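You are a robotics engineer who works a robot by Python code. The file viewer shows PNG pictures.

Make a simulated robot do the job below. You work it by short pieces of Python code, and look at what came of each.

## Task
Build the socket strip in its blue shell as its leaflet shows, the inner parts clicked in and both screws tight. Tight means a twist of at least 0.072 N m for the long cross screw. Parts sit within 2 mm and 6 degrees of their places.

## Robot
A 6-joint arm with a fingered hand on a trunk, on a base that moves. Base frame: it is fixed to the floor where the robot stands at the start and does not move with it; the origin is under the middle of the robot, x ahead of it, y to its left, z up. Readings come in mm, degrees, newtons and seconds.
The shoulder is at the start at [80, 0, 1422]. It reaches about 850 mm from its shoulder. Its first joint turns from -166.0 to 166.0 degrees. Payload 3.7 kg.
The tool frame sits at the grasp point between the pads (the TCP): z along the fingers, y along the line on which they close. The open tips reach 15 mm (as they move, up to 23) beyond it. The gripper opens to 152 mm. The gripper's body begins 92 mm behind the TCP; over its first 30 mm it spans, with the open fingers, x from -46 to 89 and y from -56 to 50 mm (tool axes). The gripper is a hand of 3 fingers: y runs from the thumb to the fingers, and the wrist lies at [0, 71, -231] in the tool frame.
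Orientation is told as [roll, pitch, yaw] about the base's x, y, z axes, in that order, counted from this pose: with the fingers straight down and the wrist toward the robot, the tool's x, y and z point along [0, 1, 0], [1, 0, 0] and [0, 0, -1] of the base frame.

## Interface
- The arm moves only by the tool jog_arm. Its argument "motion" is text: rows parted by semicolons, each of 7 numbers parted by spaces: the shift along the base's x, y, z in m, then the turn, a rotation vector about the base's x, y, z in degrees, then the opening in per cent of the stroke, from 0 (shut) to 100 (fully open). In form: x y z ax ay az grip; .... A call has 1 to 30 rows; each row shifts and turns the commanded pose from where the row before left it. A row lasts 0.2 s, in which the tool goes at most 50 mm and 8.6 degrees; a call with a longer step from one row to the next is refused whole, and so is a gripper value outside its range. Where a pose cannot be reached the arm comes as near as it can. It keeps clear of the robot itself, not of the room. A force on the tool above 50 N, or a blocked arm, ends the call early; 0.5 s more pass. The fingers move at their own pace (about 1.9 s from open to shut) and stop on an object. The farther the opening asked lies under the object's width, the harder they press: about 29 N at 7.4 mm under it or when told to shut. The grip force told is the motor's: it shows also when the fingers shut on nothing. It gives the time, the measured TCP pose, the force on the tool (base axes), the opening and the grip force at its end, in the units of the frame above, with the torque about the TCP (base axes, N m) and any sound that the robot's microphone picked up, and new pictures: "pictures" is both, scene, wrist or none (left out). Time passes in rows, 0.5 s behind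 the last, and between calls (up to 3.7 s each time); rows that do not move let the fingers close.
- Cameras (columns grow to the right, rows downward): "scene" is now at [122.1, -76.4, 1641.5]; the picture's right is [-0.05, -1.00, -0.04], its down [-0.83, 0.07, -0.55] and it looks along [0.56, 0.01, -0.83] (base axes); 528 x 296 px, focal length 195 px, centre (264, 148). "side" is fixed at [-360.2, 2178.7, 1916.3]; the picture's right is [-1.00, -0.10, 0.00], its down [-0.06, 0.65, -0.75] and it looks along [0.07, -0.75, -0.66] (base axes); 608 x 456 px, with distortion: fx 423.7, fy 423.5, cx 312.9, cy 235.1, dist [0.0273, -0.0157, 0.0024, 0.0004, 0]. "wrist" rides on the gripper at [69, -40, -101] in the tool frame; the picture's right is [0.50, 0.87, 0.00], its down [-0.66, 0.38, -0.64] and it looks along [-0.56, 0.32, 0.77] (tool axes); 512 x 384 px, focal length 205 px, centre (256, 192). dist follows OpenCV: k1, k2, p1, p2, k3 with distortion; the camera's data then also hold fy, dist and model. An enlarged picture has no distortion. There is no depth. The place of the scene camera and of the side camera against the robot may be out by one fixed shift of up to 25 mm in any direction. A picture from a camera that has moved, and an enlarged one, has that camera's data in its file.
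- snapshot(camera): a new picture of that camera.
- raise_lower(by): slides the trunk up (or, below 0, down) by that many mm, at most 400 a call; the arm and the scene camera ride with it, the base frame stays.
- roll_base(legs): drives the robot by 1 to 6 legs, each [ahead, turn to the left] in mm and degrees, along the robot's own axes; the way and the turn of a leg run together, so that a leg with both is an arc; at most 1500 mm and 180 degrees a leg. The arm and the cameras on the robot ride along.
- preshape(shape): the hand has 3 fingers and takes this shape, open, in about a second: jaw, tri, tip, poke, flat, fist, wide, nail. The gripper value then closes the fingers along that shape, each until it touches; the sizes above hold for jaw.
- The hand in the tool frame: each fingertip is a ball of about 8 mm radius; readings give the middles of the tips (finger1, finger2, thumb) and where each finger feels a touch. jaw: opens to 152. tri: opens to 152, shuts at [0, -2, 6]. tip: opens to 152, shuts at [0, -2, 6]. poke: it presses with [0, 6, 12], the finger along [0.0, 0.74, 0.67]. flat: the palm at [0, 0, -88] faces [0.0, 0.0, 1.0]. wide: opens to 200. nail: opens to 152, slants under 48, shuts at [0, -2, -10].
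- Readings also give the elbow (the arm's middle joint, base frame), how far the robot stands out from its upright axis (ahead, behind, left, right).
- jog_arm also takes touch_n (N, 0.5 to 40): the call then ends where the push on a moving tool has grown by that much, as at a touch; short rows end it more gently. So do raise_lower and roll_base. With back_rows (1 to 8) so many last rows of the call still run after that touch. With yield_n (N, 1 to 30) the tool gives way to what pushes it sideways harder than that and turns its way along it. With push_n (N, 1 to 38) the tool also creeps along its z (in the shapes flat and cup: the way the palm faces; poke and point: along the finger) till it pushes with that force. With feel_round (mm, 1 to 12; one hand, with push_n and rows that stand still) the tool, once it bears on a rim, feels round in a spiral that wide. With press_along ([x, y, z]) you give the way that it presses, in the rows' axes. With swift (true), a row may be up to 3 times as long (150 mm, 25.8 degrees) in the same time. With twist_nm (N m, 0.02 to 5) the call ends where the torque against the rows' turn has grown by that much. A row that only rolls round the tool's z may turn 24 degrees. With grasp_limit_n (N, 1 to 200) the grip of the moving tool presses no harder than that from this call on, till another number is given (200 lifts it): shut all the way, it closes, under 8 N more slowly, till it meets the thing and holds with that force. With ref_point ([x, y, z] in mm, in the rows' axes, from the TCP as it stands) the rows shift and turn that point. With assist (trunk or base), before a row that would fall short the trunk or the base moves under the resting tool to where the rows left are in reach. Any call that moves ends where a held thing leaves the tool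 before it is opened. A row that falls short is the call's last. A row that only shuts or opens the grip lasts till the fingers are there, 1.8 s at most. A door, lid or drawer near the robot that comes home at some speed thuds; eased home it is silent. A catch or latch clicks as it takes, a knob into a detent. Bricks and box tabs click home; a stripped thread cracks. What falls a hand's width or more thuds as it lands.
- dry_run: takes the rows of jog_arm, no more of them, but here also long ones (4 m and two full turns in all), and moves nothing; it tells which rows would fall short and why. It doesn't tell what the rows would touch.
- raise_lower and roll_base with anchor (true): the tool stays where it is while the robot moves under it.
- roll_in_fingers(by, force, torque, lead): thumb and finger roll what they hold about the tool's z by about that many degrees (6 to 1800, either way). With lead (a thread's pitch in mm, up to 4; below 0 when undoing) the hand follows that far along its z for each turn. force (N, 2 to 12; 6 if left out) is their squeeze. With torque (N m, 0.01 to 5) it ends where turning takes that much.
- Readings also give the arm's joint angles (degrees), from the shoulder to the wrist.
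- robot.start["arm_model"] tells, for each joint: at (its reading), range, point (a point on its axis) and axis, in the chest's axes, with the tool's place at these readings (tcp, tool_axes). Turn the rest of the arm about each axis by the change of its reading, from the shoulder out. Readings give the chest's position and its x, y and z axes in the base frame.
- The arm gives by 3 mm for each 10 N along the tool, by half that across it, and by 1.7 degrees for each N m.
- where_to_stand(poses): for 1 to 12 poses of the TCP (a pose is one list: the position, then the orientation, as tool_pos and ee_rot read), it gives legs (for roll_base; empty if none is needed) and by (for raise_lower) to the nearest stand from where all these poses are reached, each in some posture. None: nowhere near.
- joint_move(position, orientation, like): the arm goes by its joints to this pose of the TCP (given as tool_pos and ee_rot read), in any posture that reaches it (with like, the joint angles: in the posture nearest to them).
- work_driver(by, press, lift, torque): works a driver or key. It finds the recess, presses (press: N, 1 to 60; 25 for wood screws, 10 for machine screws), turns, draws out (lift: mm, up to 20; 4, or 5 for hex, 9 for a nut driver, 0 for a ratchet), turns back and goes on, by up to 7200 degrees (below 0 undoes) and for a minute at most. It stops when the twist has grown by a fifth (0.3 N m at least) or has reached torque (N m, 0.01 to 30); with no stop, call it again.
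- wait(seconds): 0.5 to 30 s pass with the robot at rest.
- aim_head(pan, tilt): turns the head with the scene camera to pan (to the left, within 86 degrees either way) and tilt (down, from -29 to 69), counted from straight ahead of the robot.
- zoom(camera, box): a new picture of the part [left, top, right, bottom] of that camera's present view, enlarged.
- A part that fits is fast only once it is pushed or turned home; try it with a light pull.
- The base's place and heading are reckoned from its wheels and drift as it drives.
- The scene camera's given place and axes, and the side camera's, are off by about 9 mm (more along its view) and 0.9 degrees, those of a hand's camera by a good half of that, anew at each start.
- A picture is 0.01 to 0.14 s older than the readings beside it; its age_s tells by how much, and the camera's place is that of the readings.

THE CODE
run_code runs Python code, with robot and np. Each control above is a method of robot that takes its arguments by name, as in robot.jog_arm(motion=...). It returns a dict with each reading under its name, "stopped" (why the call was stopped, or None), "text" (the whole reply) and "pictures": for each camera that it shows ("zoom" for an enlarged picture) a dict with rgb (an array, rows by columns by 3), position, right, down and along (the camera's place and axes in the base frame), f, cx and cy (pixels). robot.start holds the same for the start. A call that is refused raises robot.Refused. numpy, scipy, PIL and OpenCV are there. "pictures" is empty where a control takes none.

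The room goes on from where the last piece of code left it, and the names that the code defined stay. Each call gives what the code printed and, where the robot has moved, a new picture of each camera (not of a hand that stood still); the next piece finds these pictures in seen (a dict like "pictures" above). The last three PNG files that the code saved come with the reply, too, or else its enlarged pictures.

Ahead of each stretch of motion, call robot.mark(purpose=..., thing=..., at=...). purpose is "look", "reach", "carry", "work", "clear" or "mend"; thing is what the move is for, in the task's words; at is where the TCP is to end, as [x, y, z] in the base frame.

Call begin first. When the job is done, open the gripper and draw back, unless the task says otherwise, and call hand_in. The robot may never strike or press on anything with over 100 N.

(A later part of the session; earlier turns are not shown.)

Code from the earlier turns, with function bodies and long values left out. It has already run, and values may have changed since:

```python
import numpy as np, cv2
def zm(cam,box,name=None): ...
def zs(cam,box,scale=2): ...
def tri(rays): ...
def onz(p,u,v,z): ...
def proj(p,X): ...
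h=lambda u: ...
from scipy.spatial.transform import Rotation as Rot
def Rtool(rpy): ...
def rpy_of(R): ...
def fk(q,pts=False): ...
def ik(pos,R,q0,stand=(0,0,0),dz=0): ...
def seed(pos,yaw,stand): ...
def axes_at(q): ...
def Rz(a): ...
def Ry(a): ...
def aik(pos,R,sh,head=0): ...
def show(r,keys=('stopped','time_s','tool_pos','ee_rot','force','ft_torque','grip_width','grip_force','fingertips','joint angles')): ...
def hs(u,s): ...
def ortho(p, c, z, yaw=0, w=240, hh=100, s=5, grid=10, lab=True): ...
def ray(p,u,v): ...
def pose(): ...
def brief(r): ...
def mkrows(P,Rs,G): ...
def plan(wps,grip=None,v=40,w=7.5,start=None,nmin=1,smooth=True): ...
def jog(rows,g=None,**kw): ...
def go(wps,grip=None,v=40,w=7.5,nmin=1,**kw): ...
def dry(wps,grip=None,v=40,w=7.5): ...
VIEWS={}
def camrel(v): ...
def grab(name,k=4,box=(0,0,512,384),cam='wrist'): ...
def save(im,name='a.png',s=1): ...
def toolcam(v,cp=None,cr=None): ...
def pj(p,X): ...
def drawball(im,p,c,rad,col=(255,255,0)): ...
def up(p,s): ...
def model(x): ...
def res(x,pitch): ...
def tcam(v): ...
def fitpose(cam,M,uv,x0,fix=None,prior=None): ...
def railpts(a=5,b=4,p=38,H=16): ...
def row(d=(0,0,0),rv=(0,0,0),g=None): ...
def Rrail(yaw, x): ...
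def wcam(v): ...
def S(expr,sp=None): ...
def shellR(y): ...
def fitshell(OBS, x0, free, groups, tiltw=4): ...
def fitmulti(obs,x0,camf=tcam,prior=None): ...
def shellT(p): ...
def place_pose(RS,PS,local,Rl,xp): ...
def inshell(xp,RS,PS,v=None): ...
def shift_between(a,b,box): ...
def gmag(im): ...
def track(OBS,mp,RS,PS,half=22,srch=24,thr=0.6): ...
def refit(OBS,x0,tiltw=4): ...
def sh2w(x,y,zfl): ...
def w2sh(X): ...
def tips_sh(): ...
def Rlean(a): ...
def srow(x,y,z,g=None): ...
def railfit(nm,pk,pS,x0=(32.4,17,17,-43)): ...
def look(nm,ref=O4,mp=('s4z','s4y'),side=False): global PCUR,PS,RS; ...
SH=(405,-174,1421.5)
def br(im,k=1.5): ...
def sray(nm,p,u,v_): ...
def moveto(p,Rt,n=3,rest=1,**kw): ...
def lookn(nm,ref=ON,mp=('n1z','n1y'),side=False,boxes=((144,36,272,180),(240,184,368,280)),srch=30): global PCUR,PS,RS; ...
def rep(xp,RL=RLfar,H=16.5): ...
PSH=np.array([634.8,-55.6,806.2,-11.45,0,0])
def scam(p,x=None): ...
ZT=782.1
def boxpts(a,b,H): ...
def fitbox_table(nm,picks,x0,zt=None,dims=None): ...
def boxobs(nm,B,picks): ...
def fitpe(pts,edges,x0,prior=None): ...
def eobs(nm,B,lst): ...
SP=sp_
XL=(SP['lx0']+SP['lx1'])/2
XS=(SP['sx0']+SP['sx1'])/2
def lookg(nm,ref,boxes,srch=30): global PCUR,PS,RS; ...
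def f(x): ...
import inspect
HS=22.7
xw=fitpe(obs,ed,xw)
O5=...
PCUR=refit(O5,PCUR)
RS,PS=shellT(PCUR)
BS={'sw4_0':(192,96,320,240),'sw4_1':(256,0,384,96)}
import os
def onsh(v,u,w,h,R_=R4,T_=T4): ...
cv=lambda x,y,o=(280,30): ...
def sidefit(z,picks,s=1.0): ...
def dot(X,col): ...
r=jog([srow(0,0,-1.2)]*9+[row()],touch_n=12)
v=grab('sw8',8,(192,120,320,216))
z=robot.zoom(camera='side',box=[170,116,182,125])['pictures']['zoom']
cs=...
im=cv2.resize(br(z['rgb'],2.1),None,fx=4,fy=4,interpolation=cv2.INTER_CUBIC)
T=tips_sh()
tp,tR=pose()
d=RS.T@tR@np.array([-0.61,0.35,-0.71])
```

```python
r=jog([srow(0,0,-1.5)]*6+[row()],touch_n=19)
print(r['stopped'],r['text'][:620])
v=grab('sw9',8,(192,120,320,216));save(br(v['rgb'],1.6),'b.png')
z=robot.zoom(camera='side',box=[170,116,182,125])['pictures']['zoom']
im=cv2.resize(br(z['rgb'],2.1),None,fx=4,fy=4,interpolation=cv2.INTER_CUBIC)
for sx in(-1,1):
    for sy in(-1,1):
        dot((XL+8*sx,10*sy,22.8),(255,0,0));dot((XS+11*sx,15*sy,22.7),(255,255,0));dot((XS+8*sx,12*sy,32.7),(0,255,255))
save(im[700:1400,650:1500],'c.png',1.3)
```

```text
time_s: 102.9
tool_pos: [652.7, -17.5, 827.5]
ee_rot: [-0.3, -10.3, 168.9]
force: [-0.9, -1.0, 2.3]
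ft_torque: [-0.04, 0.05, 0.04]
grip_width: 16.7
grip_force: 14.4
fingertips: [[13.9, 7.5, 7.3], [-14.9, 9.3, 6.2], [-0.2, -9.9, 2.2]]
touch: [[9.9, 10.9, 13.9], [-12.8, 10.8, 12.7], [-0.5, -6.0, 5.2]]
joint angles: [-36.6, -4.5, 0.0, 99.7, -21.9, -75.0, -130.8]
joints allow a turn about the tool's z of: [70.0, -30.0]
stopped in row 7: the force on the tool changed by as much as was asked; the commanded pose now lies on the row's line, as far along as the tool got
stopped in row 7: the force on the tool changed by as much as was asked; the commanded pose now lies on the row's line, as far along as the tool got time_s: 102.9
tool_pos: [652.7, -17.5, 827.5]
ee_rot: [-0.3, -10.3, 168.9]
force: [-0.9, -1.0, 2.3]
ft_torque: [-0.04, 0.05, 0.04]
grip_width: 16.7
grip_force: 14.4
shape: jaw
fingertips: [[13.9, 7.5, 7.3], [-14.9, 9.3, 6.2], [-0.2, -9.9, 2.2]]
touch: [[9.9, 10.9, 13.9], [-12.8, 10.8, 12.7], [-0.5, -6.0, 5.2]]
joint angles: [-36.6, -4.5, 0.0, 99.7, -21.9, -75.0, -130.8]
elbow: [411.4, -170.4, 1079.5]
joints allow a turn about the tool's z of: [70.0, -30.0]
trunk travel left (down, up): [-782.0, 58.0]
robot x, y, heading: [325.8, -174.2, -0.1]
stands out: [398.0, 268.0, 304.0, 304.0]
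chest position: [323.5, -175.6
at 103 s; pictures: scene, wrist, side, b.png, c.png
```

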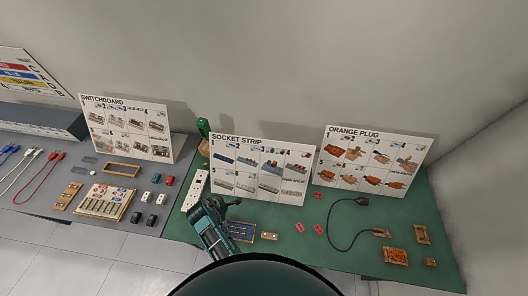

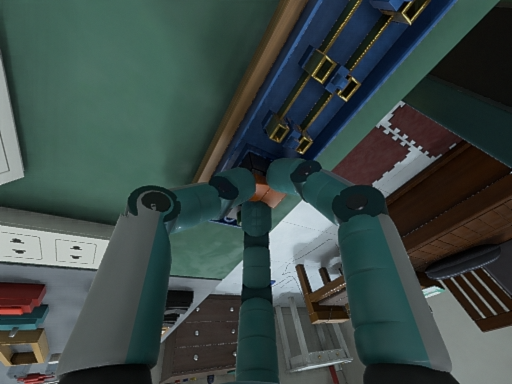

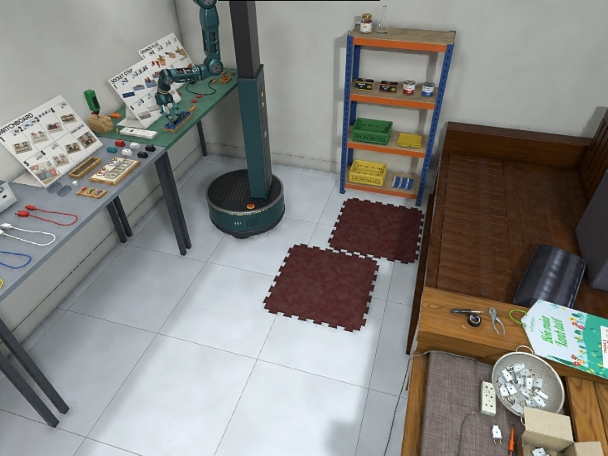

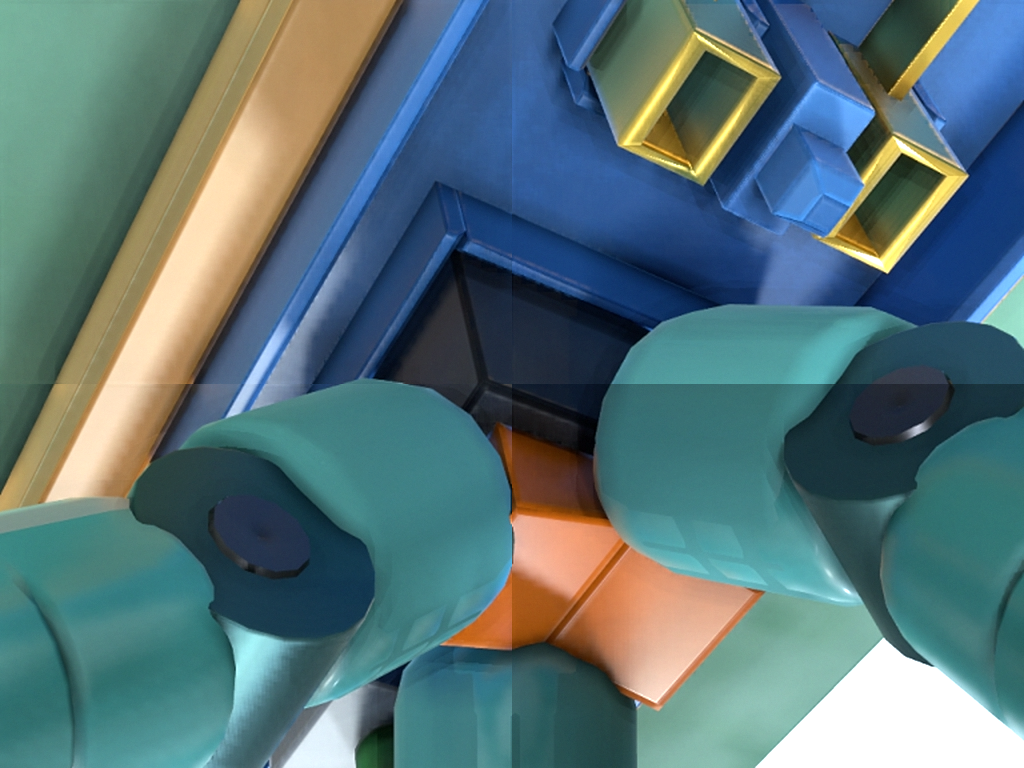

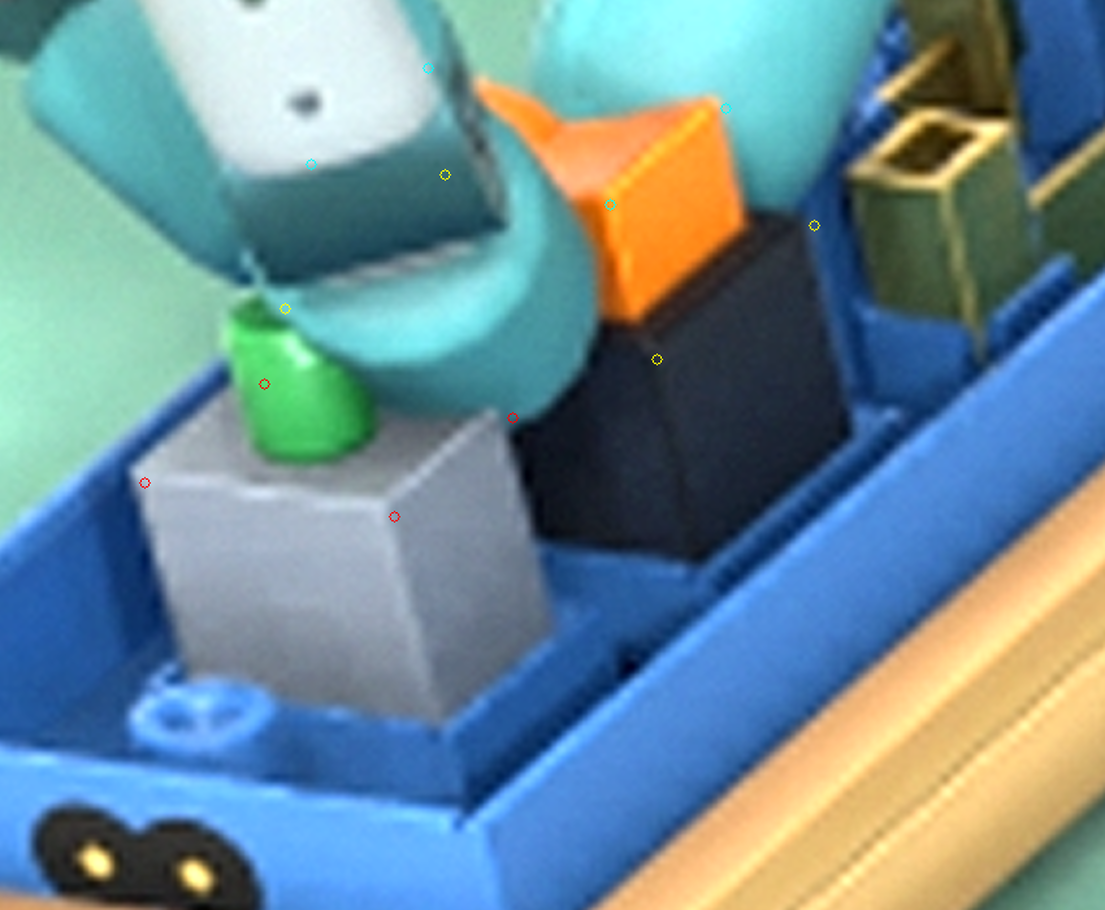

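```python
RS,PS=shellT(PSH)
pL=sh2w(XL,0,33.7+12.4+7)
robot.mark(purpose='clear',thing='switch',at=list(pose()[0]+[0,0,22]))
r=jog([srow(0.8,0,1.5,g=14.5),srow(0.4,0,2.5,g=16.5),srow(0,0,6,g=17),srow(0,0,9,g=17)])
print(r['stopped'],r['text'][:300])
v=grab('sw10',8,(192,96,320,240));save(br(v['rgb'],1.5),'b.png')
z=robot.zoom(camera='side',box=[170,116,182,125])['pictures']['zoom']
im=cv2.resize(br(z['rgb'],2.1),None,fx=4,fy=4,interpolation=cv2.INTER_CUBIC)
RS,PS=shellT(PCUR)
for sx in(-1,1):
    for sy in(-1,1):
        dot((XL+8*sx,10*sy,22.8),(255,0,0));dot((XS+11*sx,15*sy,22.7),(255,255,0));dot((XS+8*sx,12*sy,32.7),(0,255,255))
save(im[700:1400,650:1500],'c.png',1.3)
```

```text
time_s: 104.0
tool_pos: [653.4, -18.6, 845.1]
ee_rot: [-0.3, -10.0, 169.0]
force: [-1.0, -0.1, 0.5]
ft_torque: [0.01, -0.02, 0.0]
grip_width: 27.4
grip_force: 0.1
fingertips: [[18.7, 11.8, 5.9], [-18.2, 10.6, 6.5], [0.2, -21.1, 6.2]]
joint angles: [-36.5, -4.6, 0.0, 103.7, -21.7, -78.4, -132.3]
joints allow a turn about the tool's z of: [60.0, -30.0]
None time_s: 104.0
tool_pos: [653.4, -18.6, 845.1]
ee_rot: [-0.3, -10.0, 169.0]
force: [-1.0, -0.1, 0.5]
ft_torque: [0.01, -0.02, 0.0]
grip_width: 27.4
grip_force: 0.1
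shape: jaw
fingertips: [[18.7, 11.8, 5.9], [-18.2, 10.6, 6.5], [0.2, -21.1, 6.2]]
joint angles: [-36.5, -4.6, 0.0, 103.7, -21.7, -78.4, -
at 104 s; pictures: scene, wrist, side, b.png, c.png
```

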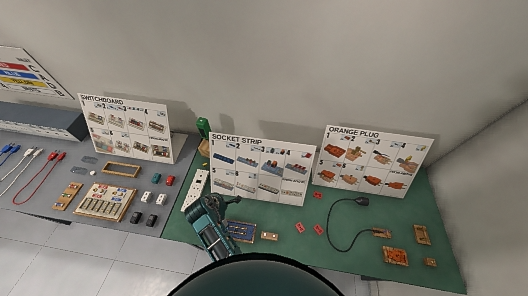

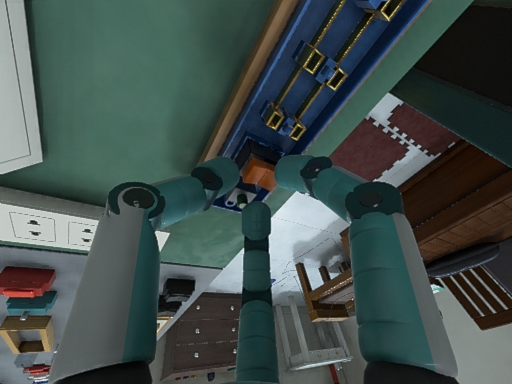

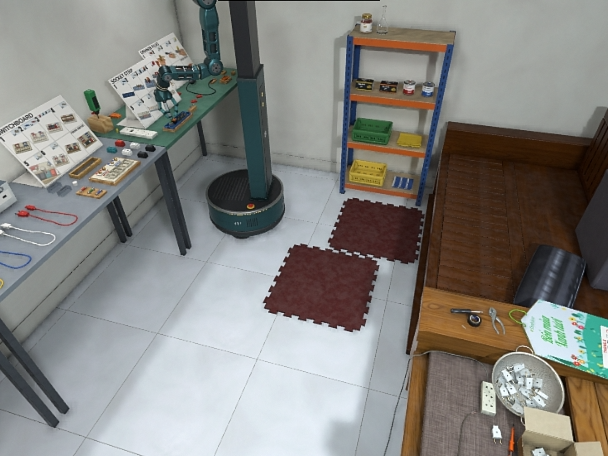

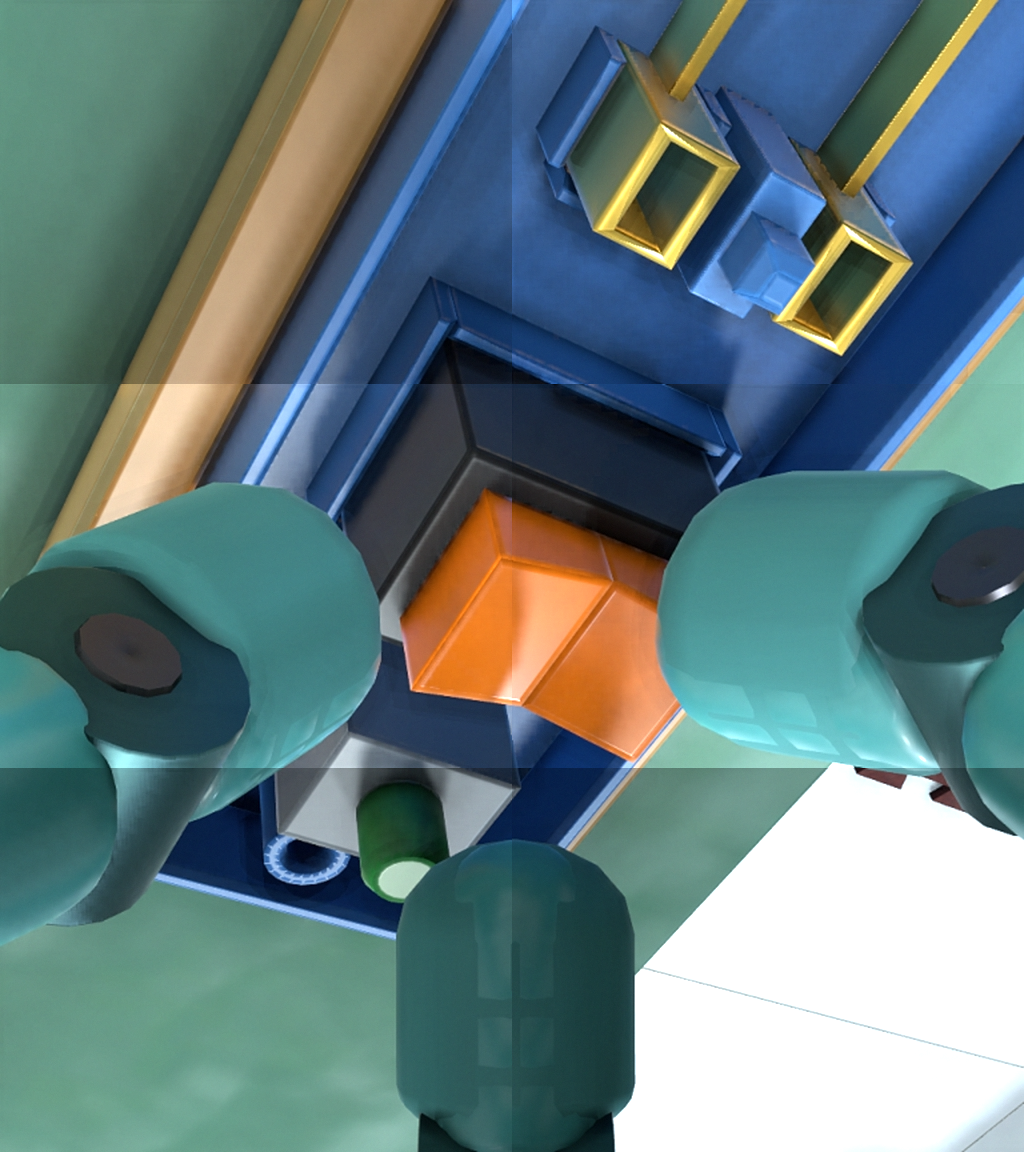

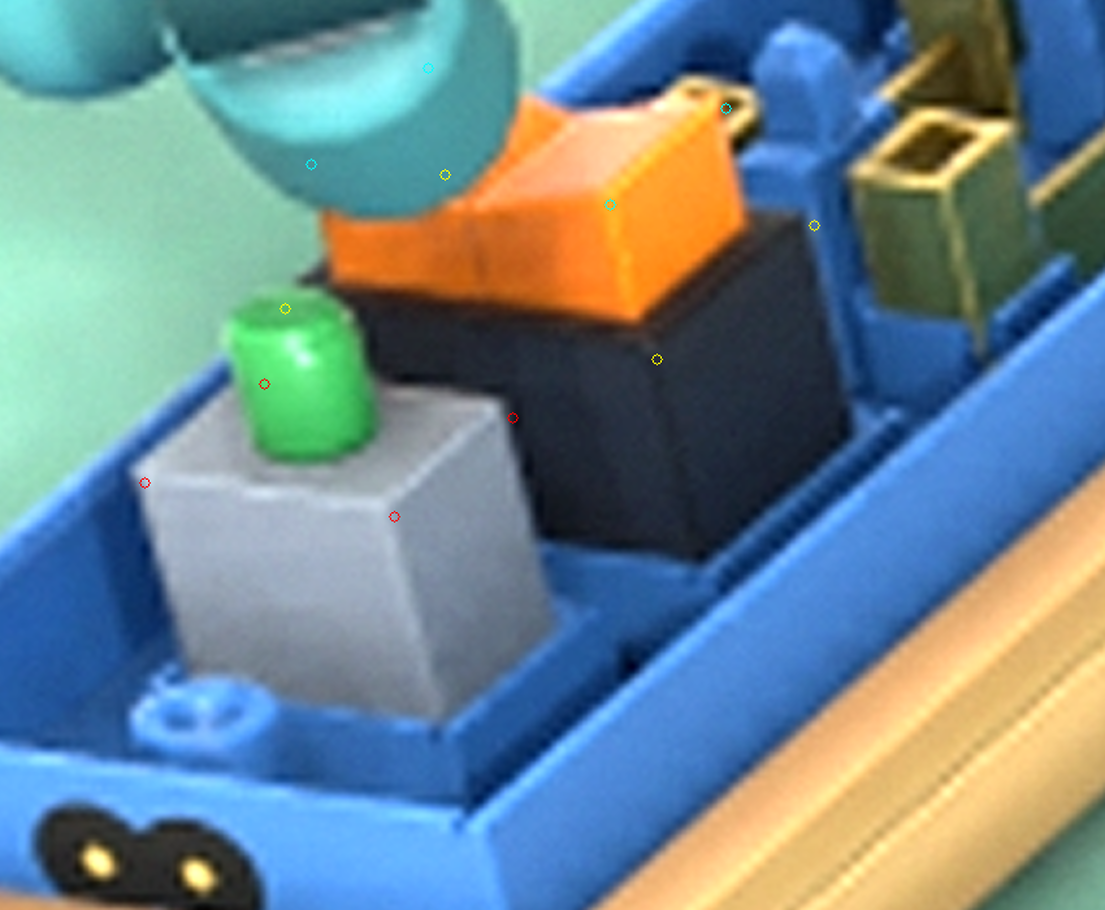

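```python
P_old=PCUR.copy();R_old,T_old=shellT(P_old)
O=lookg('sw11_',O5,BS)
O=O+[('sw11_0','-xb,0,zb',306,857)]
PCUR=refit(O,PCUR);RS,PS=shellT(PCUR)
def rsh(c,u,w,R_,T_):
    d=c['along']+(u-c['cx'])/c['f']*c['right']+(w-c['cy'])/c['f']*c['down'];d=R_.T@d
    return R_.T@(c['position']-T_)-[0,0,SP['zf']],d/np.linalg.norm(d)
def tri2(rs):
    A=sum(np.eye(3)-np.outer(d,d) for o,d in rs);b=sum((np.eye(3)-np.outer(d,d))@o for o,d in rs);X=np.linalg.solve(A,b)
    return X.round(2),[round(float(np.linalg.norm(np.cross(X-o,d))),2) for o,d in rs]
sd=lambda x,y:(((x+0.5)/1.3+650)/4-0.5,((y+0.5)/1.3+700)/4-0.5)
w=wcam(VIEWS['sw11_0'])
for nm,a,b in [('rocker --',(632,760),(605,195)),('lamp +-',(519,787),(503,400)),('lamp -+',(279,834),(133,467)),('clip',(842,356),(942,186))]:
    print(nm,tri2([rsh(w,*a,RS,PS),rsh(cs,*sd(*b),R_old,T_old)]))
for nm,a,X in [('sw top',(472,449),(XS+11,15)),('rk',(500,557),(XS+8,12)),('rk',(411,691),(XS-8,12)),('rk',(632,760),(XS-8,-12)),('lamp',(349,731),(XL+8,10)),('lamp',(519,787),(XL+8,-10)),('lamp',(279,834),(XL-8,10))]:
    o,d=rsh(w,*a,RS,PS);t=(np.array(X)-o[:2])@d[:2]/(d[:2]@d[:2]);print(nm,(o+t*d).round(2),np.round(X,2))
os.remove('a.png');os.remove('b.png')
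```

```text
shell [635.59 -56.04 805.16 -11.19  -0.06   0.45] n 24 rms 4.31 med 1.09
shell [635.61 -56.04 805.2  -11.3    0.14   0.37] n 25 rms 4.38 med 1.01
rocker -- (array([-48.61, -11.59,  33.4 ]), [0.09, 0.09])
lamp +- (array([-63.3 ,  -9.5 ,  24.27]), [0.09, 0.09])
lamp -+ (array([-79.21,  10.47,  24.09]), [0.22, 0.22])
clip (array([-10.88, -13.06,  16.85]), [0.27, 0.27])
sw top [-30.05  14.99  23.33] [-30.05  15.  ]
rk [-33.07  12.02  33.21] [-33.05  12.  ]
rk [-49.02  11.94  33.51] [-49.05  12.  ]
rk [-48.99 -12.07  32.84] [-49.05 -12.  ]
lamp [-63.32  10.11  23.92] [-63.26  10.  ]
lamp [-63.57  -9.61  24.  ] [-63.26 -10.  ]
lamp [-79.34  10.16  23.8 ] [-79.26  10.  ]
at 104 s; pictures: 648_zoom.png, 649_zoom.png, 650_zoom.png
```

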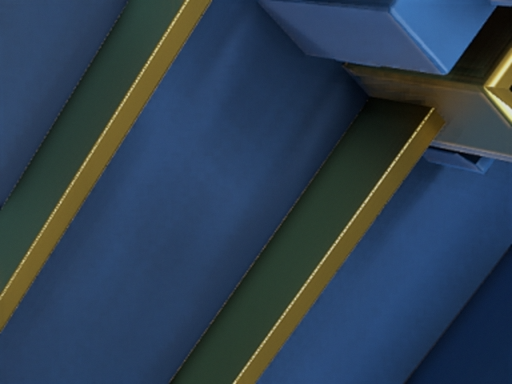

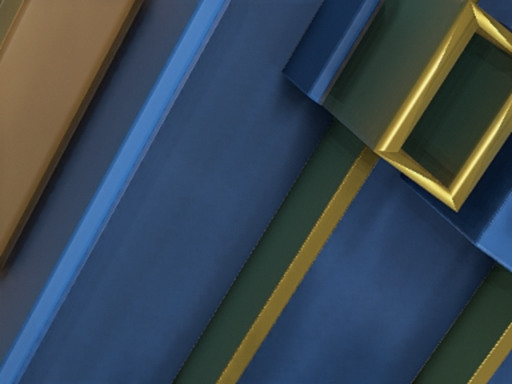

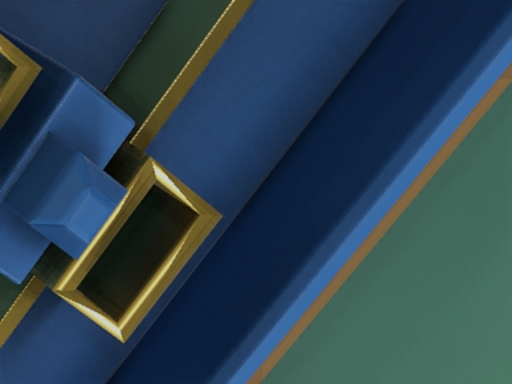

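```python
pL=sh2w(XL,0,33.4+12.4+6)
print(pL,pose()[0])
robot.mark(purpose='work',thing='lamp',at=list(pL-[0,0,7]))
tp,tR=pose()
r=go([(tp+[0,6,7],[0,-7,168.6]),(pL,[0,0,168.6])],grip=0,v=14,w=3.5,grasp_limit_n=200)
print(r['stopped'],r['text'][:300])
print(tips_sh())
z=robot.zoom(camera='side',box=[170,116,182,125])['pictures']['zoom'];save(br(z['rgb'],1.9),'c.png',1.5)
```

```text
[649.82  13.74 844.6 ] [653.4 -18.6 845.1]
time_s: 105.3
tool_pos: [648.8, 13.4, 845.8]
ee_rot: [0.1, -0.2, 168.9]
force: [0.0, 0.4, -0.1]
ft_torque: [0.0, 0.0, 0.01]
grip_width: 0.0
grip_force: 3.2
fingertips: [[8.3, 4.6, 6.6], [-8.0, 5.1, 7.1], [0.5, -7.4, 7.4]]
joint angles: [-49.3, -5.3, 0.0, 102.6, -34.6, -77.4, -118.4]
joints allow a turn about the tool's z of: [60.0, -40.0]
None time_s: 105.3
tool_pos: [648.8, 13.4, 845.8]
ee_rot: [0.1, -0.2, 168.9]
force: [0.0, 0.4, -0.1]
ft_torque: [0.0, 0.0, 0.01]
grip_width: 0.0
grip_force: 3.2
shape: jaw
fingertips: [[8.3, 4.6, 6.6], [-8.0, 5.1, 7.1], [0.5, -7.4, 7.4]]
joint angles: [-49.3, -5.3, 0.0, 102.6, -34.6, -77.4, -118.4]
elbow
[[-62.39  -5.49  46.4 ]
 [-78.69  -6.05  45.85]
 [-70.23   6.48  45.62]]
at 105 s; pictures: scene, wrist, side, c.png
```

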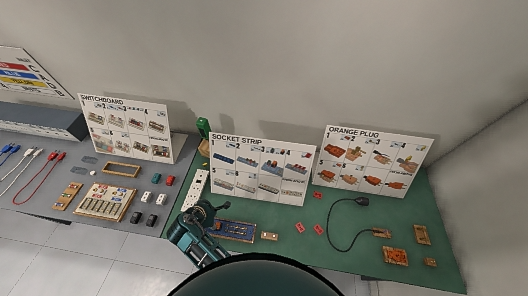

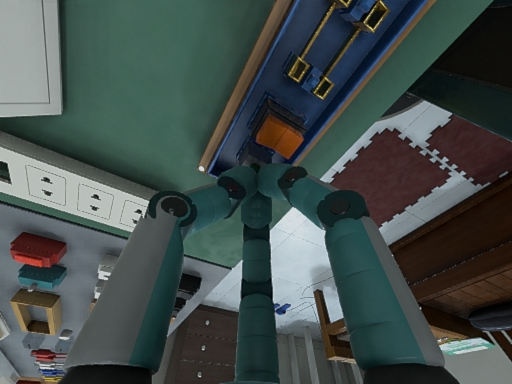

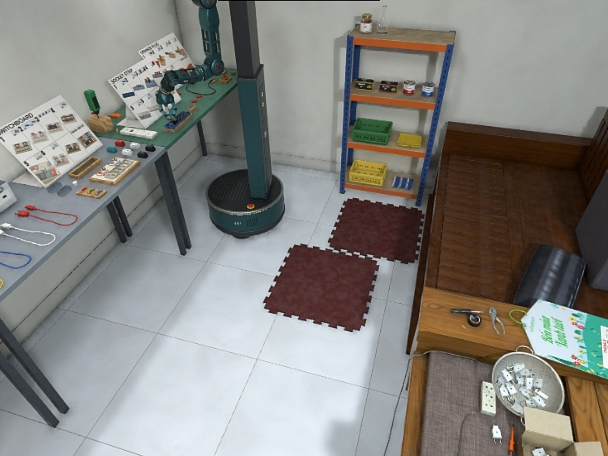

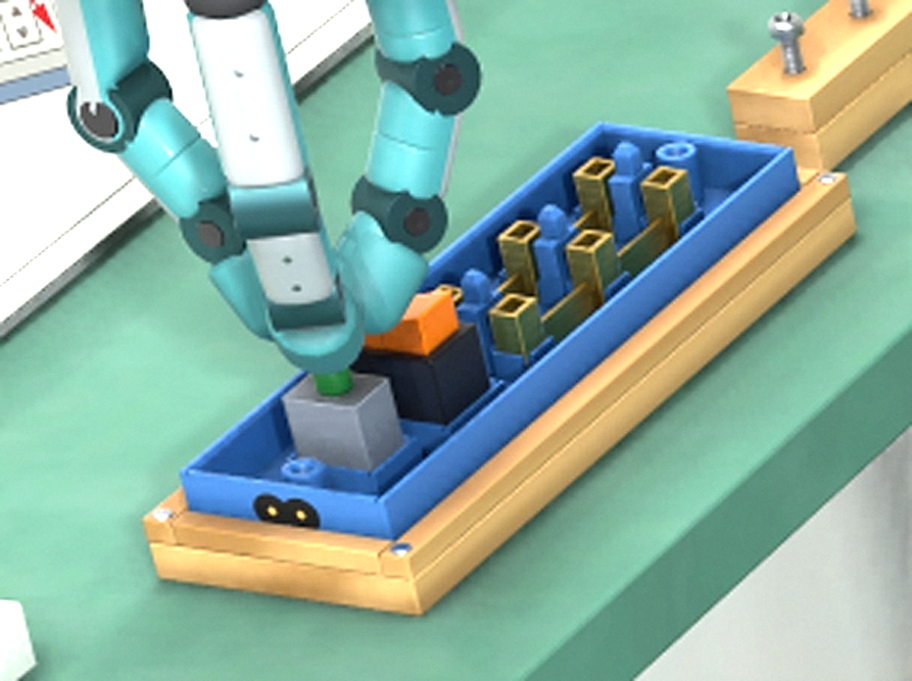

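```python
r=jog([srow(-0.4,1.0,-3),srow(0,0,-2.5)]+[srow(0,0,-1.5)]*7+[row()],touch_n=16)
print(r['stopped'],r['text'][:520])
print(tips_sh())
z=robot.zoom(camera='side',box=[170,116,182,125])['pictures']['zoom']
im=cv2.resize(br(z['rgb'],2.1),None,fx=4,fy=4,interpolation=cv2.INTER_CUBIC)
RSk,PSk=RS,PS;RS,PS=R_old,T_old
for sx in(-1,1):
    for sy in(-1,1):
        dot((XL+8*sx,10*sy,22.8),(255,0,0));dot((XS+11*sx,15*sy,22.7),(255,255,0));dot((XS+8*sx,12*sy,32.7),(0,255,255))
RS,PS=RSk,PSk
save(im[700:1400,650:1500],'c.png',1.3)
```

```text
time_s: 107.6
tool_pos: [649.1, 13.5, 838.9]
ee_rot: [0.1, -0.3, 168.9]
force: [1.1, -0.5, 2.0]
ft_torque: [-0.02, 0.0, 0.03]
grip_width: 0.0
grip_force: 15.1
fingertips: [[4.8, 3.1, 5.9], [-6.0, 3.2, 6.6], [-0.7, -5.8, 6.0]]
joint angles: [-49.2, -5.0, 0.0, 101.0, -34.7, -76.3, -117.7]
joints allow a turn about the tool's z of: [60.0, -40.0]
stopped in row 9: the force on the tool changed by as much as was asked; the commanded pose now lies on the row's line, as far along as the tool got
stopped in row 9: the force on the tool changed by as much as was asked; the commanded pose now lies on the row's line, as far along as the tool got time_s: 107.6
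tool_pos: [649.1, 13.5, 838.9]
ee_rot: [0.1, -0.3, 168.9]
force: [1.1, -0.5, 2.0]
ft_torque: [-0.02, 0.0, 0.03]
grip_width: 0.0
grip_force: 15.1
shape: jaw
fingertips: [[4.8, 3.1, 5.9], [-6.0, 3.2, 6.6], [-0.7, -5.8, 6.0]]
joint angles: [-49.2, -5.0, 0.0, 101.0, -34.7, -76.3, -117.7]
elbow: [406.6, -170.0, 1080.9]
joints allow a turn about the tool's z of: [60.0, -40.0]
trunk travel left (down, up): [-782.0, 58.0]
robot x, y, heading: [325.8, -174.2, -0.1]
stands out: [378.0, 268.0, 304.0, 304.0]
ches
[[-66.05  -3.7   40.2 ]
 [-76.85  -3.83  39.47]
 [-71.58   5.18  40.1 ]]
at 108 s; pictures: scene, wrist, side, c.png
```

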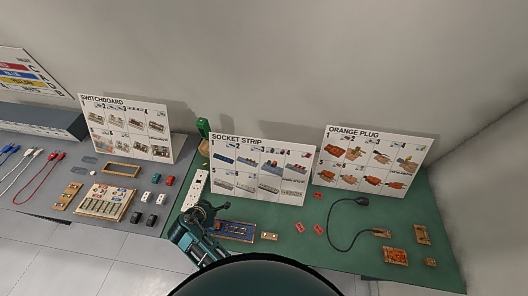

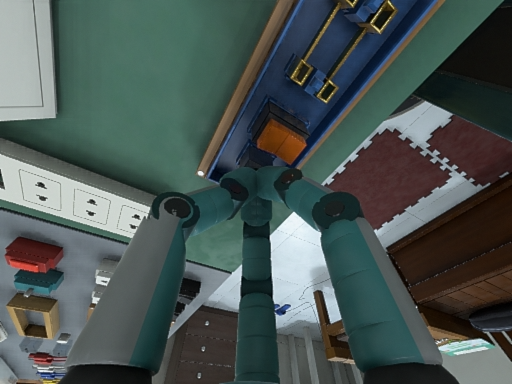

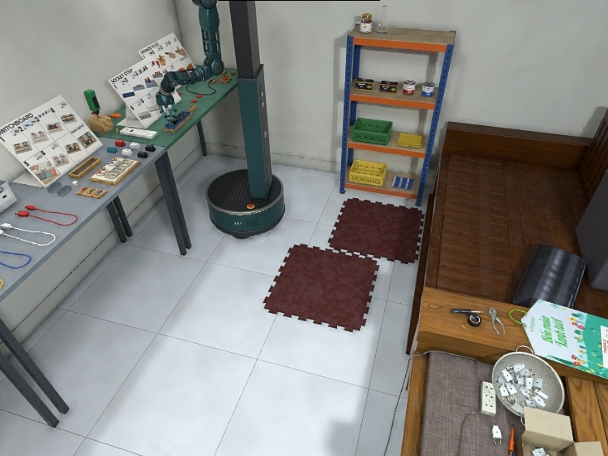

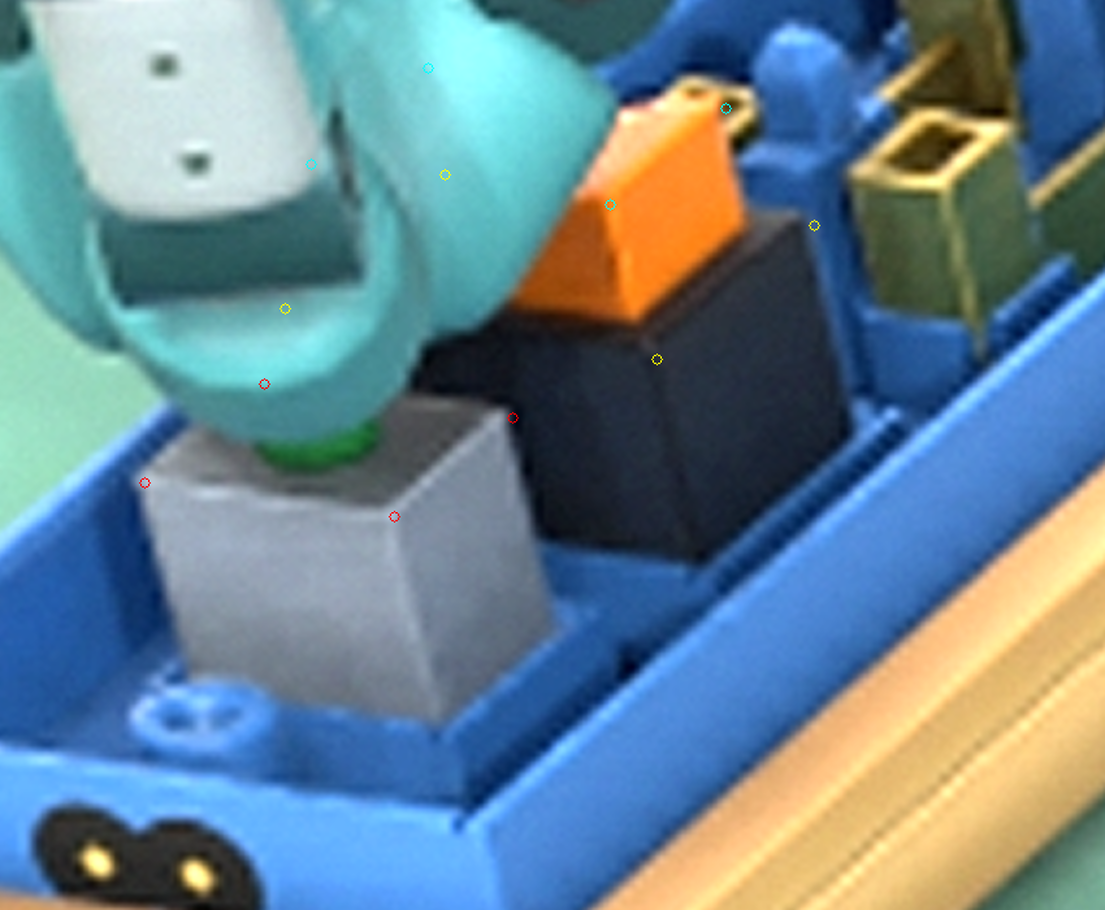

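```python
v=grab('lf4',12,(284,140,328,190),cam='scene');save(br(v['rgb'],1.1),'a.png')
v=grab('shs',12,(288,184,332,240),cam='scene');save(br(v['rgb'],1.2),'b.png')
print(VIEWS['lf4']['rgb'].shape)
```

```text
(888, 528, 3)
at 108 s; pictures: a.png, b.png
```

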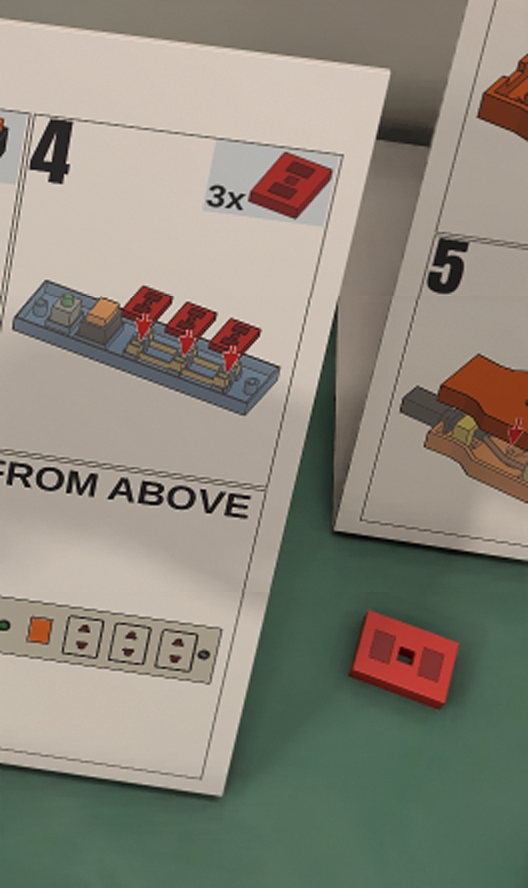

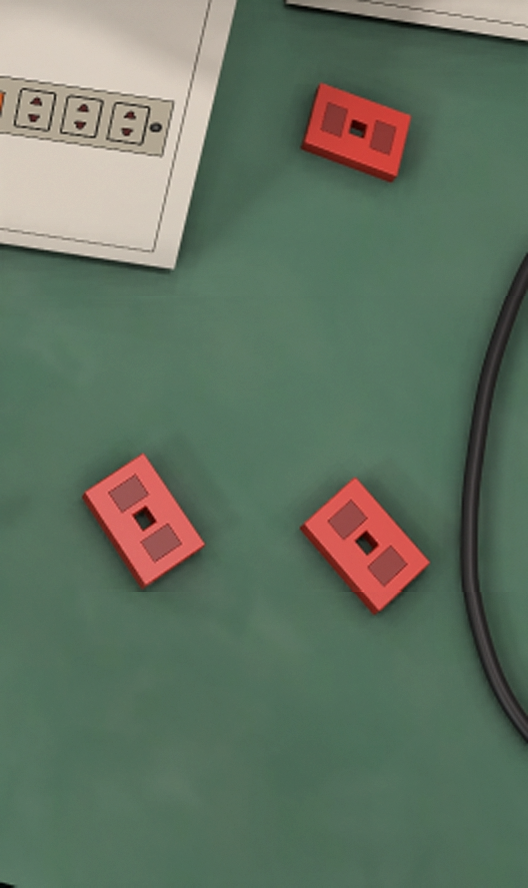

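```python
c=scam(VIEWS['shs'])
SHU={}
for nm,pk in {'1':[(143,454),(204,545),(146,589),(84,497)],'2':[(356,478),(429,562),(378,614),(303,528)],'3':[(320,83),(411,116),(395,176),(303,142)]}.items():
    X=np.array([onz(c,*u,ZT+6) for u in pk]);m=X.mean(0)
    l=(X[0]-X[1]+X[3]-X[2])/2;s=(X[0]-X[3]+X[1]-X[2])/2
    a1=np.degrees(np.arctan2(l[1],l[0]));a2=(np.degrees(np.arctan2(s[1],s[0]))+90)
    print(nm,m,np.linalg.norm(l).round(1),np.linalg.norm(s).round(1),a1.round(1),a2.round(1));SHU[nm]=(m,(a1+a2)/2)
print('leaflet corner',onz(c,175,268,ZT),'orange leaflet corner',onz(c,285,4,ZT),onz(c,527,40,ZT),'cord',onz(c,470,540,ZT+3),onz(c,500,310,ZT+3))
save(br(VIEWS['sh1a']['rgb'],1.2),'a.png')
```

```text
1 [ 630.68 -354.72  788.1 ] 35.5 26.4 29.1 31.1
2 [ 619.91 -431.34  788.1 ] 35.3 26.8 35.5 36.7
3 [ 770.09 -457.29  788.1 ] 35.9 25.9 66.1 64.9
leaflet corner [ 720.77 -380.21  782.1 ] orange leaflet corner [ 824.96 -440.22  782.1 ] [ 806.5  -533.98  782.1 ] cord [ 620.79 -469.02  785.1 ] [ 700.12 -497.86  785.1 ]
at 108 s; pictures: a.png
```

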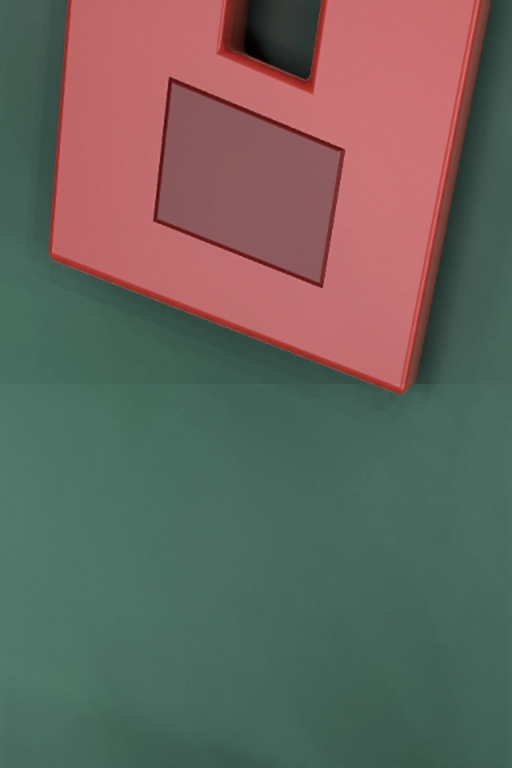

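```python
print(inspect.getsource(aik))
for j in robot.start['arm_model']['joints'] if 'joints' in robot.start['arm_model'] else robot.start['arm_model'].items(): print(j)
RS,PS=shellT(PSH)
x2=SP['x2']
places=[sh2w(x2+k*38-6.3,0,16.7+14.5) for k in(-1,0,1)]
for sh in [SH,SH+[0,0,55],SH+[0,0,-80]]:
    print('SH',sh)
    for p_ in places:
        for yw in(78.6,198.6): q,m=aik(p_,Rtool([0,0,yw]),sh);print('  place',yw,q.round(0),round(m,1))
    for k in '123':
        for yw in (SHU[k][1]+90,SHU[k][1]-90,SHU[k][1]+30):
            q,m=aik(SHU[k][0]+[0,0,9],Rtool([0,0,yw]),sh);print('  pick',k,round(yw),q.round(0),round(m,1))
```

```text
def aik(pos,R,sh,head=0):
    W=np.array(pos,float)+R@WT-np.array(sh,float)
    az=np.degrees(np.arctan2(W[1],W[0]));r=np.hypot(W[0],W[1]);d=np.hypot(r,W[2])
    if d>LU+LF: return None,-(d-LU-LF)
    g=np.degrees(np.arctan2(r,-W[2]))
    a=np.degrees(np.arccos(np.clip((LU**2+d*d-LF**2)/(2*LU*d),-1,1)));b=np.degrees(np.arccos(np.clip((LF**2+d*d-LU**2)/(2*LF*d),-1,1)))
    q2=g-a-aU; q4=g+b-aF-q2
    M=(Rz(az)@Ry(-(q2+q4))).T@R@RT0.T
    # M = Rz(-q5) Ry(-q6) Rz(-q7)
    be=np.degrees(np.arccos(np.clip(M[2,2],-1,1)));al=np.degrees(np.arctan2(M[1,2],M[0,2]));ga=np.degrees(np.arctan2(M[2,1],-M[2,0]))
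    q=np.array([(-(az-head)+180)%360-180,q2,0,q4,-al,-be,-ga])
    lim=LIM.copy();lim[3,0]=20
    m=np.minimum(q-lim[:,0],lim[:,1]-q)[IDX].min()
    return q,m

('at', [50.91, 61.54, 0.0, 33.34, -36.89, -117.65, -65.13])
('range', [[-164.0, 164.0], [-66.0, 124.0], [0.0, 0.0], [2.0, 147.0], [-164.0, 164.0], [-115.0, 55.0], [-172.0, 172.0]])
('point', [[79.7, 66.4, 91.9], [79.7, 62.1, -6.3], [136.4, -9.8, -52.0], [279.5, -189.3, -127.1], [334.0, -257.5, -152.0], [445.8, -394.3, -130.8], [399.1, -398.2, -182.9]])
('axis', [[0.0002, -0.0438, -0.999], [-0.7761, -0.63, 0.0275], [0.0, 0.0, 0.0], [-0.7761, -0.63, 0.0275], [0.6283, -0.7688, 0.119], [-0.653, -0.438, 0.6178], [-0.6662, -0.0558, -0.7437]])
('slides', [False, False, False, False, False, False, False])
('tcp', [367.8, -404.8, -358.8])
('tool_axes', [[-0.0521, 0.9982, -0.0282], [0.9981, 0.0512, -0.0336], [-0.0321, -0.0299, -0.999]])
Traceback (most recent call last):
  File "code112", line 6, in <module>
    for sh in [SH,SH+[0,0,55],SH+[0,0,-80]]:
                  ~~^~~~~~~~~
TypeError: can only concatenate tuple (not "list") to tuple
at 108 s; pictures: none, as the robot has not moved
```

```python
SH=np.array(SH,float)
for sh in [SH,SH+[0,0,55],SH+[0,0,-80]]:
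    print('SH',sh)
    for p_ in places:
        for yw in(78.6,198.6): q,m=aik(p_,Rtool([0,0,yw]),sh);print('  place',yw,q.round(0),round(m,1))
    for k in '123':
        for yw in (SHU[k][1]+90,SHU[k][1]-90,SHU[k][1]+30):
            q,m=aik(SHU[k][0]+[0,0,9],Rtool([0,0,yw]),sh);print('  pick',k,round(yw),None if q is None else q.round(0),round(m,1))
```

```text
SH [ 405.  -174.  1421.5]
  place 78.6 [ -39.    3.    0.   88.  -29. -121.  -48.] -6.2
  place 198.6 [ -33.  -17.    0.  108.  -12.  -53. -162.] 10.3
  place 78.6 [ -34.   -2.    0.   94.  -31. -119.  -53.] -4.5
  place 198.6 [ -24.  -21.    0.  111.   -5.  -50. -173.] -0.9
  place 78.6 [ -28.   -6.    0.   99.  -33. -117.  -59.] -1.5
  place 198.6 [-12. -24.   0. 113.   5. -49. 172.] 0.1
  pick 1 120 [  32.  -12.    0.   98.  -22.  -52. -144.] 28.2
  pick 1 -60 [  43.   11.    0.   72.   13. -121.   20.] -6.3
  pick 1 60 [ 25.  -1.   0.  87. -40. -91. -84.] 24.4
  pick 2 126 [  49.   -5.    0.   91.   -4.  -47. -173.] -1.4
  pick 2 -54 [  51.   21.    0.   57.    2. -118.    3.] -2.9
  pick 2 66 [ 38.   3.   0.  83. -40. -77. -98.] 37.6
  pick 3 156 [ 40.  19.   0.  61.  15. -42. 156.] 15.6
  pick 3 -24 None -54.1
  pick 3 96 [  31.   24.    0.   52.  -38.  -57. -110.] 32.2
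SH [ 405.  -174.  1476.5]
  place 78.6 [ -39.    5.    0.   74.  -26. -110.  -42.] 5.1
  place 198.6 [ -33.  -15.    0.   94.  -14.  -41. -158.] 13.9
  place 78.6 [ -34.    0.    0.   80.  -28. -109.  -47.] 6.4
  place 198.6 [ -24.  -19.    0.   97.   -6.  -39. -171.] 0.6
  place 78.6 [ -28.   -4.    0.   85.  -31. -106.  -52.] 8.8
  place 198.6 [-12. -22.   0.  99.   6. -38. 170.] 1.8
  pick 1 120 [  32.   -9.    0.   83.  -27.  -41. -137.] 35.3
  pick 1 -60 [  43.   16.    0.   53.   11. -107.   17.] 8.4
  pick 1 60 [ 25.   2.   0.  71. -40. -81. -75.] 34.4
  pick 2 126 [  49.   -2.    0.   76.   -6.  -34. -172.] 0.3
  pick 2 -54 [ 51.  32.   0.  23.   2. -95.   3.] 2.8
  pick 2 66 [ 38.   6.   0.  66. -42. -67. -89.] 45.9
  pick 3 156 [ 40.  26.   0.  35.  25. -24. 145.] 14.7
  pick 3 -24 None -88.3
  pick 3 96 None -5.4
SH [ 405.  -174.  1341.5]
  place 78.6 [ -39.    4.    0.  105.  -36. -136.  -60.] -20.9
  place 198.6 [ -33.  -16.    0.  125.  -10.  -70. -165.] 6.6
  place 78.6 [ -34.   -1.    0.  111.  -39. -134.  -66.] -18.8
  place 198.6 [ -24.  -21.    0.  128.   -4.  -68. -174.] -2.4
  place 78.6 [ -28.   -5.    0.  115.  -41. -131.  -72.] -15.5
  place 198.6 [-12. -24.   0. 130.   4. -67. 174.] -1.6
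  pick 1 120 [  32.  -12.    0.  116.  -19.  -68. -151.] 21.2
  pick 1 -60 [  43.   10.    0.   91.   17. -139.   26.] -23.8
  pick 1 60 [  25.   -2.    0.  106.  -41. -104.  -95.] 11.1
  pick 2 126 [  49.   -5.    0.  109.   -3.  -64. -175.] -2.8
  pick 2 -54 [  51.   19.    0.   79.    3. -137.    5.] -22.2
  pick 2 66 [  38.    2.    0.  101.  -39.  -91. -109.] 23.8
  pick 3 156 [ 40.  16.   0.  82.  12. -60. 162.] 10.0
  pick 3 -24 None -9.9
  pick 3 96 [  31.   21.    0.   76.  -33.  -73. -123.] 42.1
at 108 s; pictures: none, as the robot has not moved
```

```python
c=scam(VIEWS['lf4'])
B1=onz(c,222,797,ZT);B1b=onz(c,0,763,ZT);e=(B1b-B1)/np.linalg.norm(B1b-B1)
def onplane(c,u,w,P,n):
    d=c['along']+(u-c['cx'])/c['f']*c['right']+(w-c['cy'])/c['f']*c['down'];t=(P-c['position'])@n/(d@n);return c['position']+t*d
T1=onplane(c,391,68,B1,e);print('socket leaflet edge',B1,T1,e)
B2=onz(c,332,531,ZT);B2b=onz(c,527,560,ZT);e2=(B2b-B2)/np.linalg.norm(B2b-B2)
T2=onplane(c,467,0,B2,e2);print('orange leaflet edge',B2,T2,e2, onz(c,336,312,ZT))
az=np.radians(SHU['3'][1]+90)
g3=np.r_[SHU['3'][0][:2]-6.3*np.array([np.cos(az),np.sin(az)]),ZT+14.5]
Y3=SHU['3'][1]+30
print(g3,Y3)
for h in(20,40,60,92,120,160,200,240):
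    a=B1+(T1-B1)*(h+14.5)/(T1[2]-B1[2]);b=B2+(T2-B2)*(h+14.5)/(T2[2]-B2[2])
    Rt=Rtool([0,0,Y3]);print(h,(Rt.T@(a-g3)).round(0),(Rt.T@(b-g3)).round(0))
tp,tR=pose()
wps=[(tp+[0,0,36],168.9),((675,-300,880),125),((705,-445,850),100),(g3+[-3,0,26],Y3)]
dry(wps,grip=31,v=45)
```

```text
socket leaflet edge [ 720.15 -379.74  782.1 ] [ 866.13 -407.73 1050.29] [0.19 0.98 0.  ]
orange leaflet edge [ 825.1  -439.84  782.1 ] [ 933.43 -461.17  992.99] [-0.19 -0.98  0.  ] [ 924.23 -459.05  782.1 ]
[ 775.82 -459.9   796.6 ] 95.50858437265934
20 [ 29.  80. -20.] [-68.  10. -20.]
40 [ 19.  77. -40.] [-78.   7. -40.]
60 [  8.  73. -60.] [-88.   4. -60.]
92 [ -9.  69. -92.] [-104.   -1.  -92.]
120 [ -24.   64. -120.] [-118.   -5. -120.]
160 [ -45.   58. -160.] [-139.  -11. -160.]
200 [ -66.   52. -200.] [-159.  -17. -200.]
240 [ -88.   45. -240.] [-179.  -23. -240.]
14 every row is in reach
fingertips at the last pose, as now bent (base frame): [[768.0, -457.0, 816.0], [778.0, -456.0, 816.0], [773.0, -466.0, 816.0]]
at 108 s; pictures: scene, wrist, side
```

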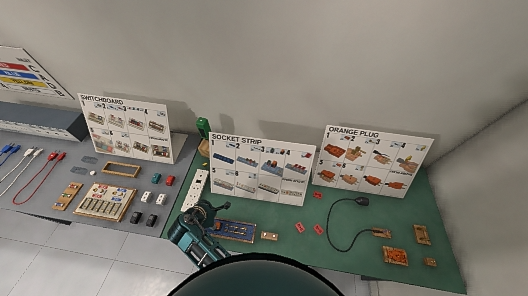

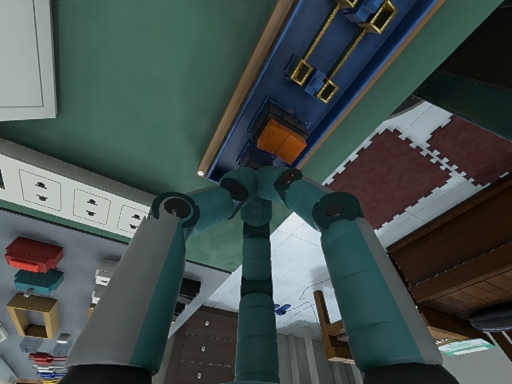

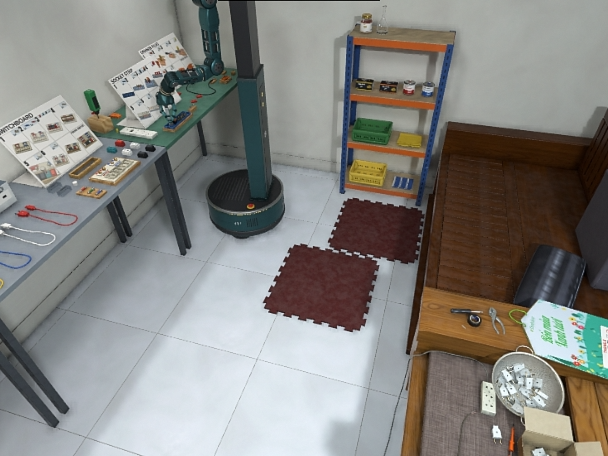

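```python
tp,tR=pose()
z=robot.zoom(camera='side',box=[130,60,210,120])['pictures']['zoom']
zc=dict(z);Rr=Rot.from_rotvec([-0.03,-0.51,-0.57],degrees=True).as_matrix()
for k in('right','down','along'): zc[k]=Rr@np.array(z[k])
zc['position']=np.array(z['position'])+[-7.72,10.43,0.76]
im=cv2.resize(br(z['rgb'],1.5),None,fx=1.8,fy=1.8,interpolation=cv2.INTER_CUBIC)
for zz in(0,-92,-122,-160,-200,-231):
    for yy,col in((0,(255,255,0)),(50,(255,0,0)),(71,(0,255,0)),(111,(255,0,255)),(-50,(255,0,0))):
        u=pj(zc,tp+tR@[0,yy,zz])*1.8;cv2.circle(im,(int(u[0]),int(u[1])),3,col,-1)
save(im,'a.png')
z=robot.zoom(camera='scene',box=[140,190,290,280])['pictures']['zoom'];zc=scam(z)
im=cv2.resize(br(z['rgb'],1.5),None,fx=2,fy=2,interpolation=cv2.INTER_CUBIC)
for zz in(-122,-160,-200,-231):
    for xx,yy,col in((0,0,(255,255,0)),(0,71,(0,255,0)),(45,0,(255,0,0)),(-45,0,(255,0,0)),(45,71,(255,0,255)),(-45,71,(255,0,255))):
        u=pj(zc,tp+tR@[xx,yy,zz])*2;cv2.circle(im,(int(u[0]),int(u[1])),3,col,-1)
save(im,'b.png')
```

```text
at 108 s; pictures: a.png, b.png
```

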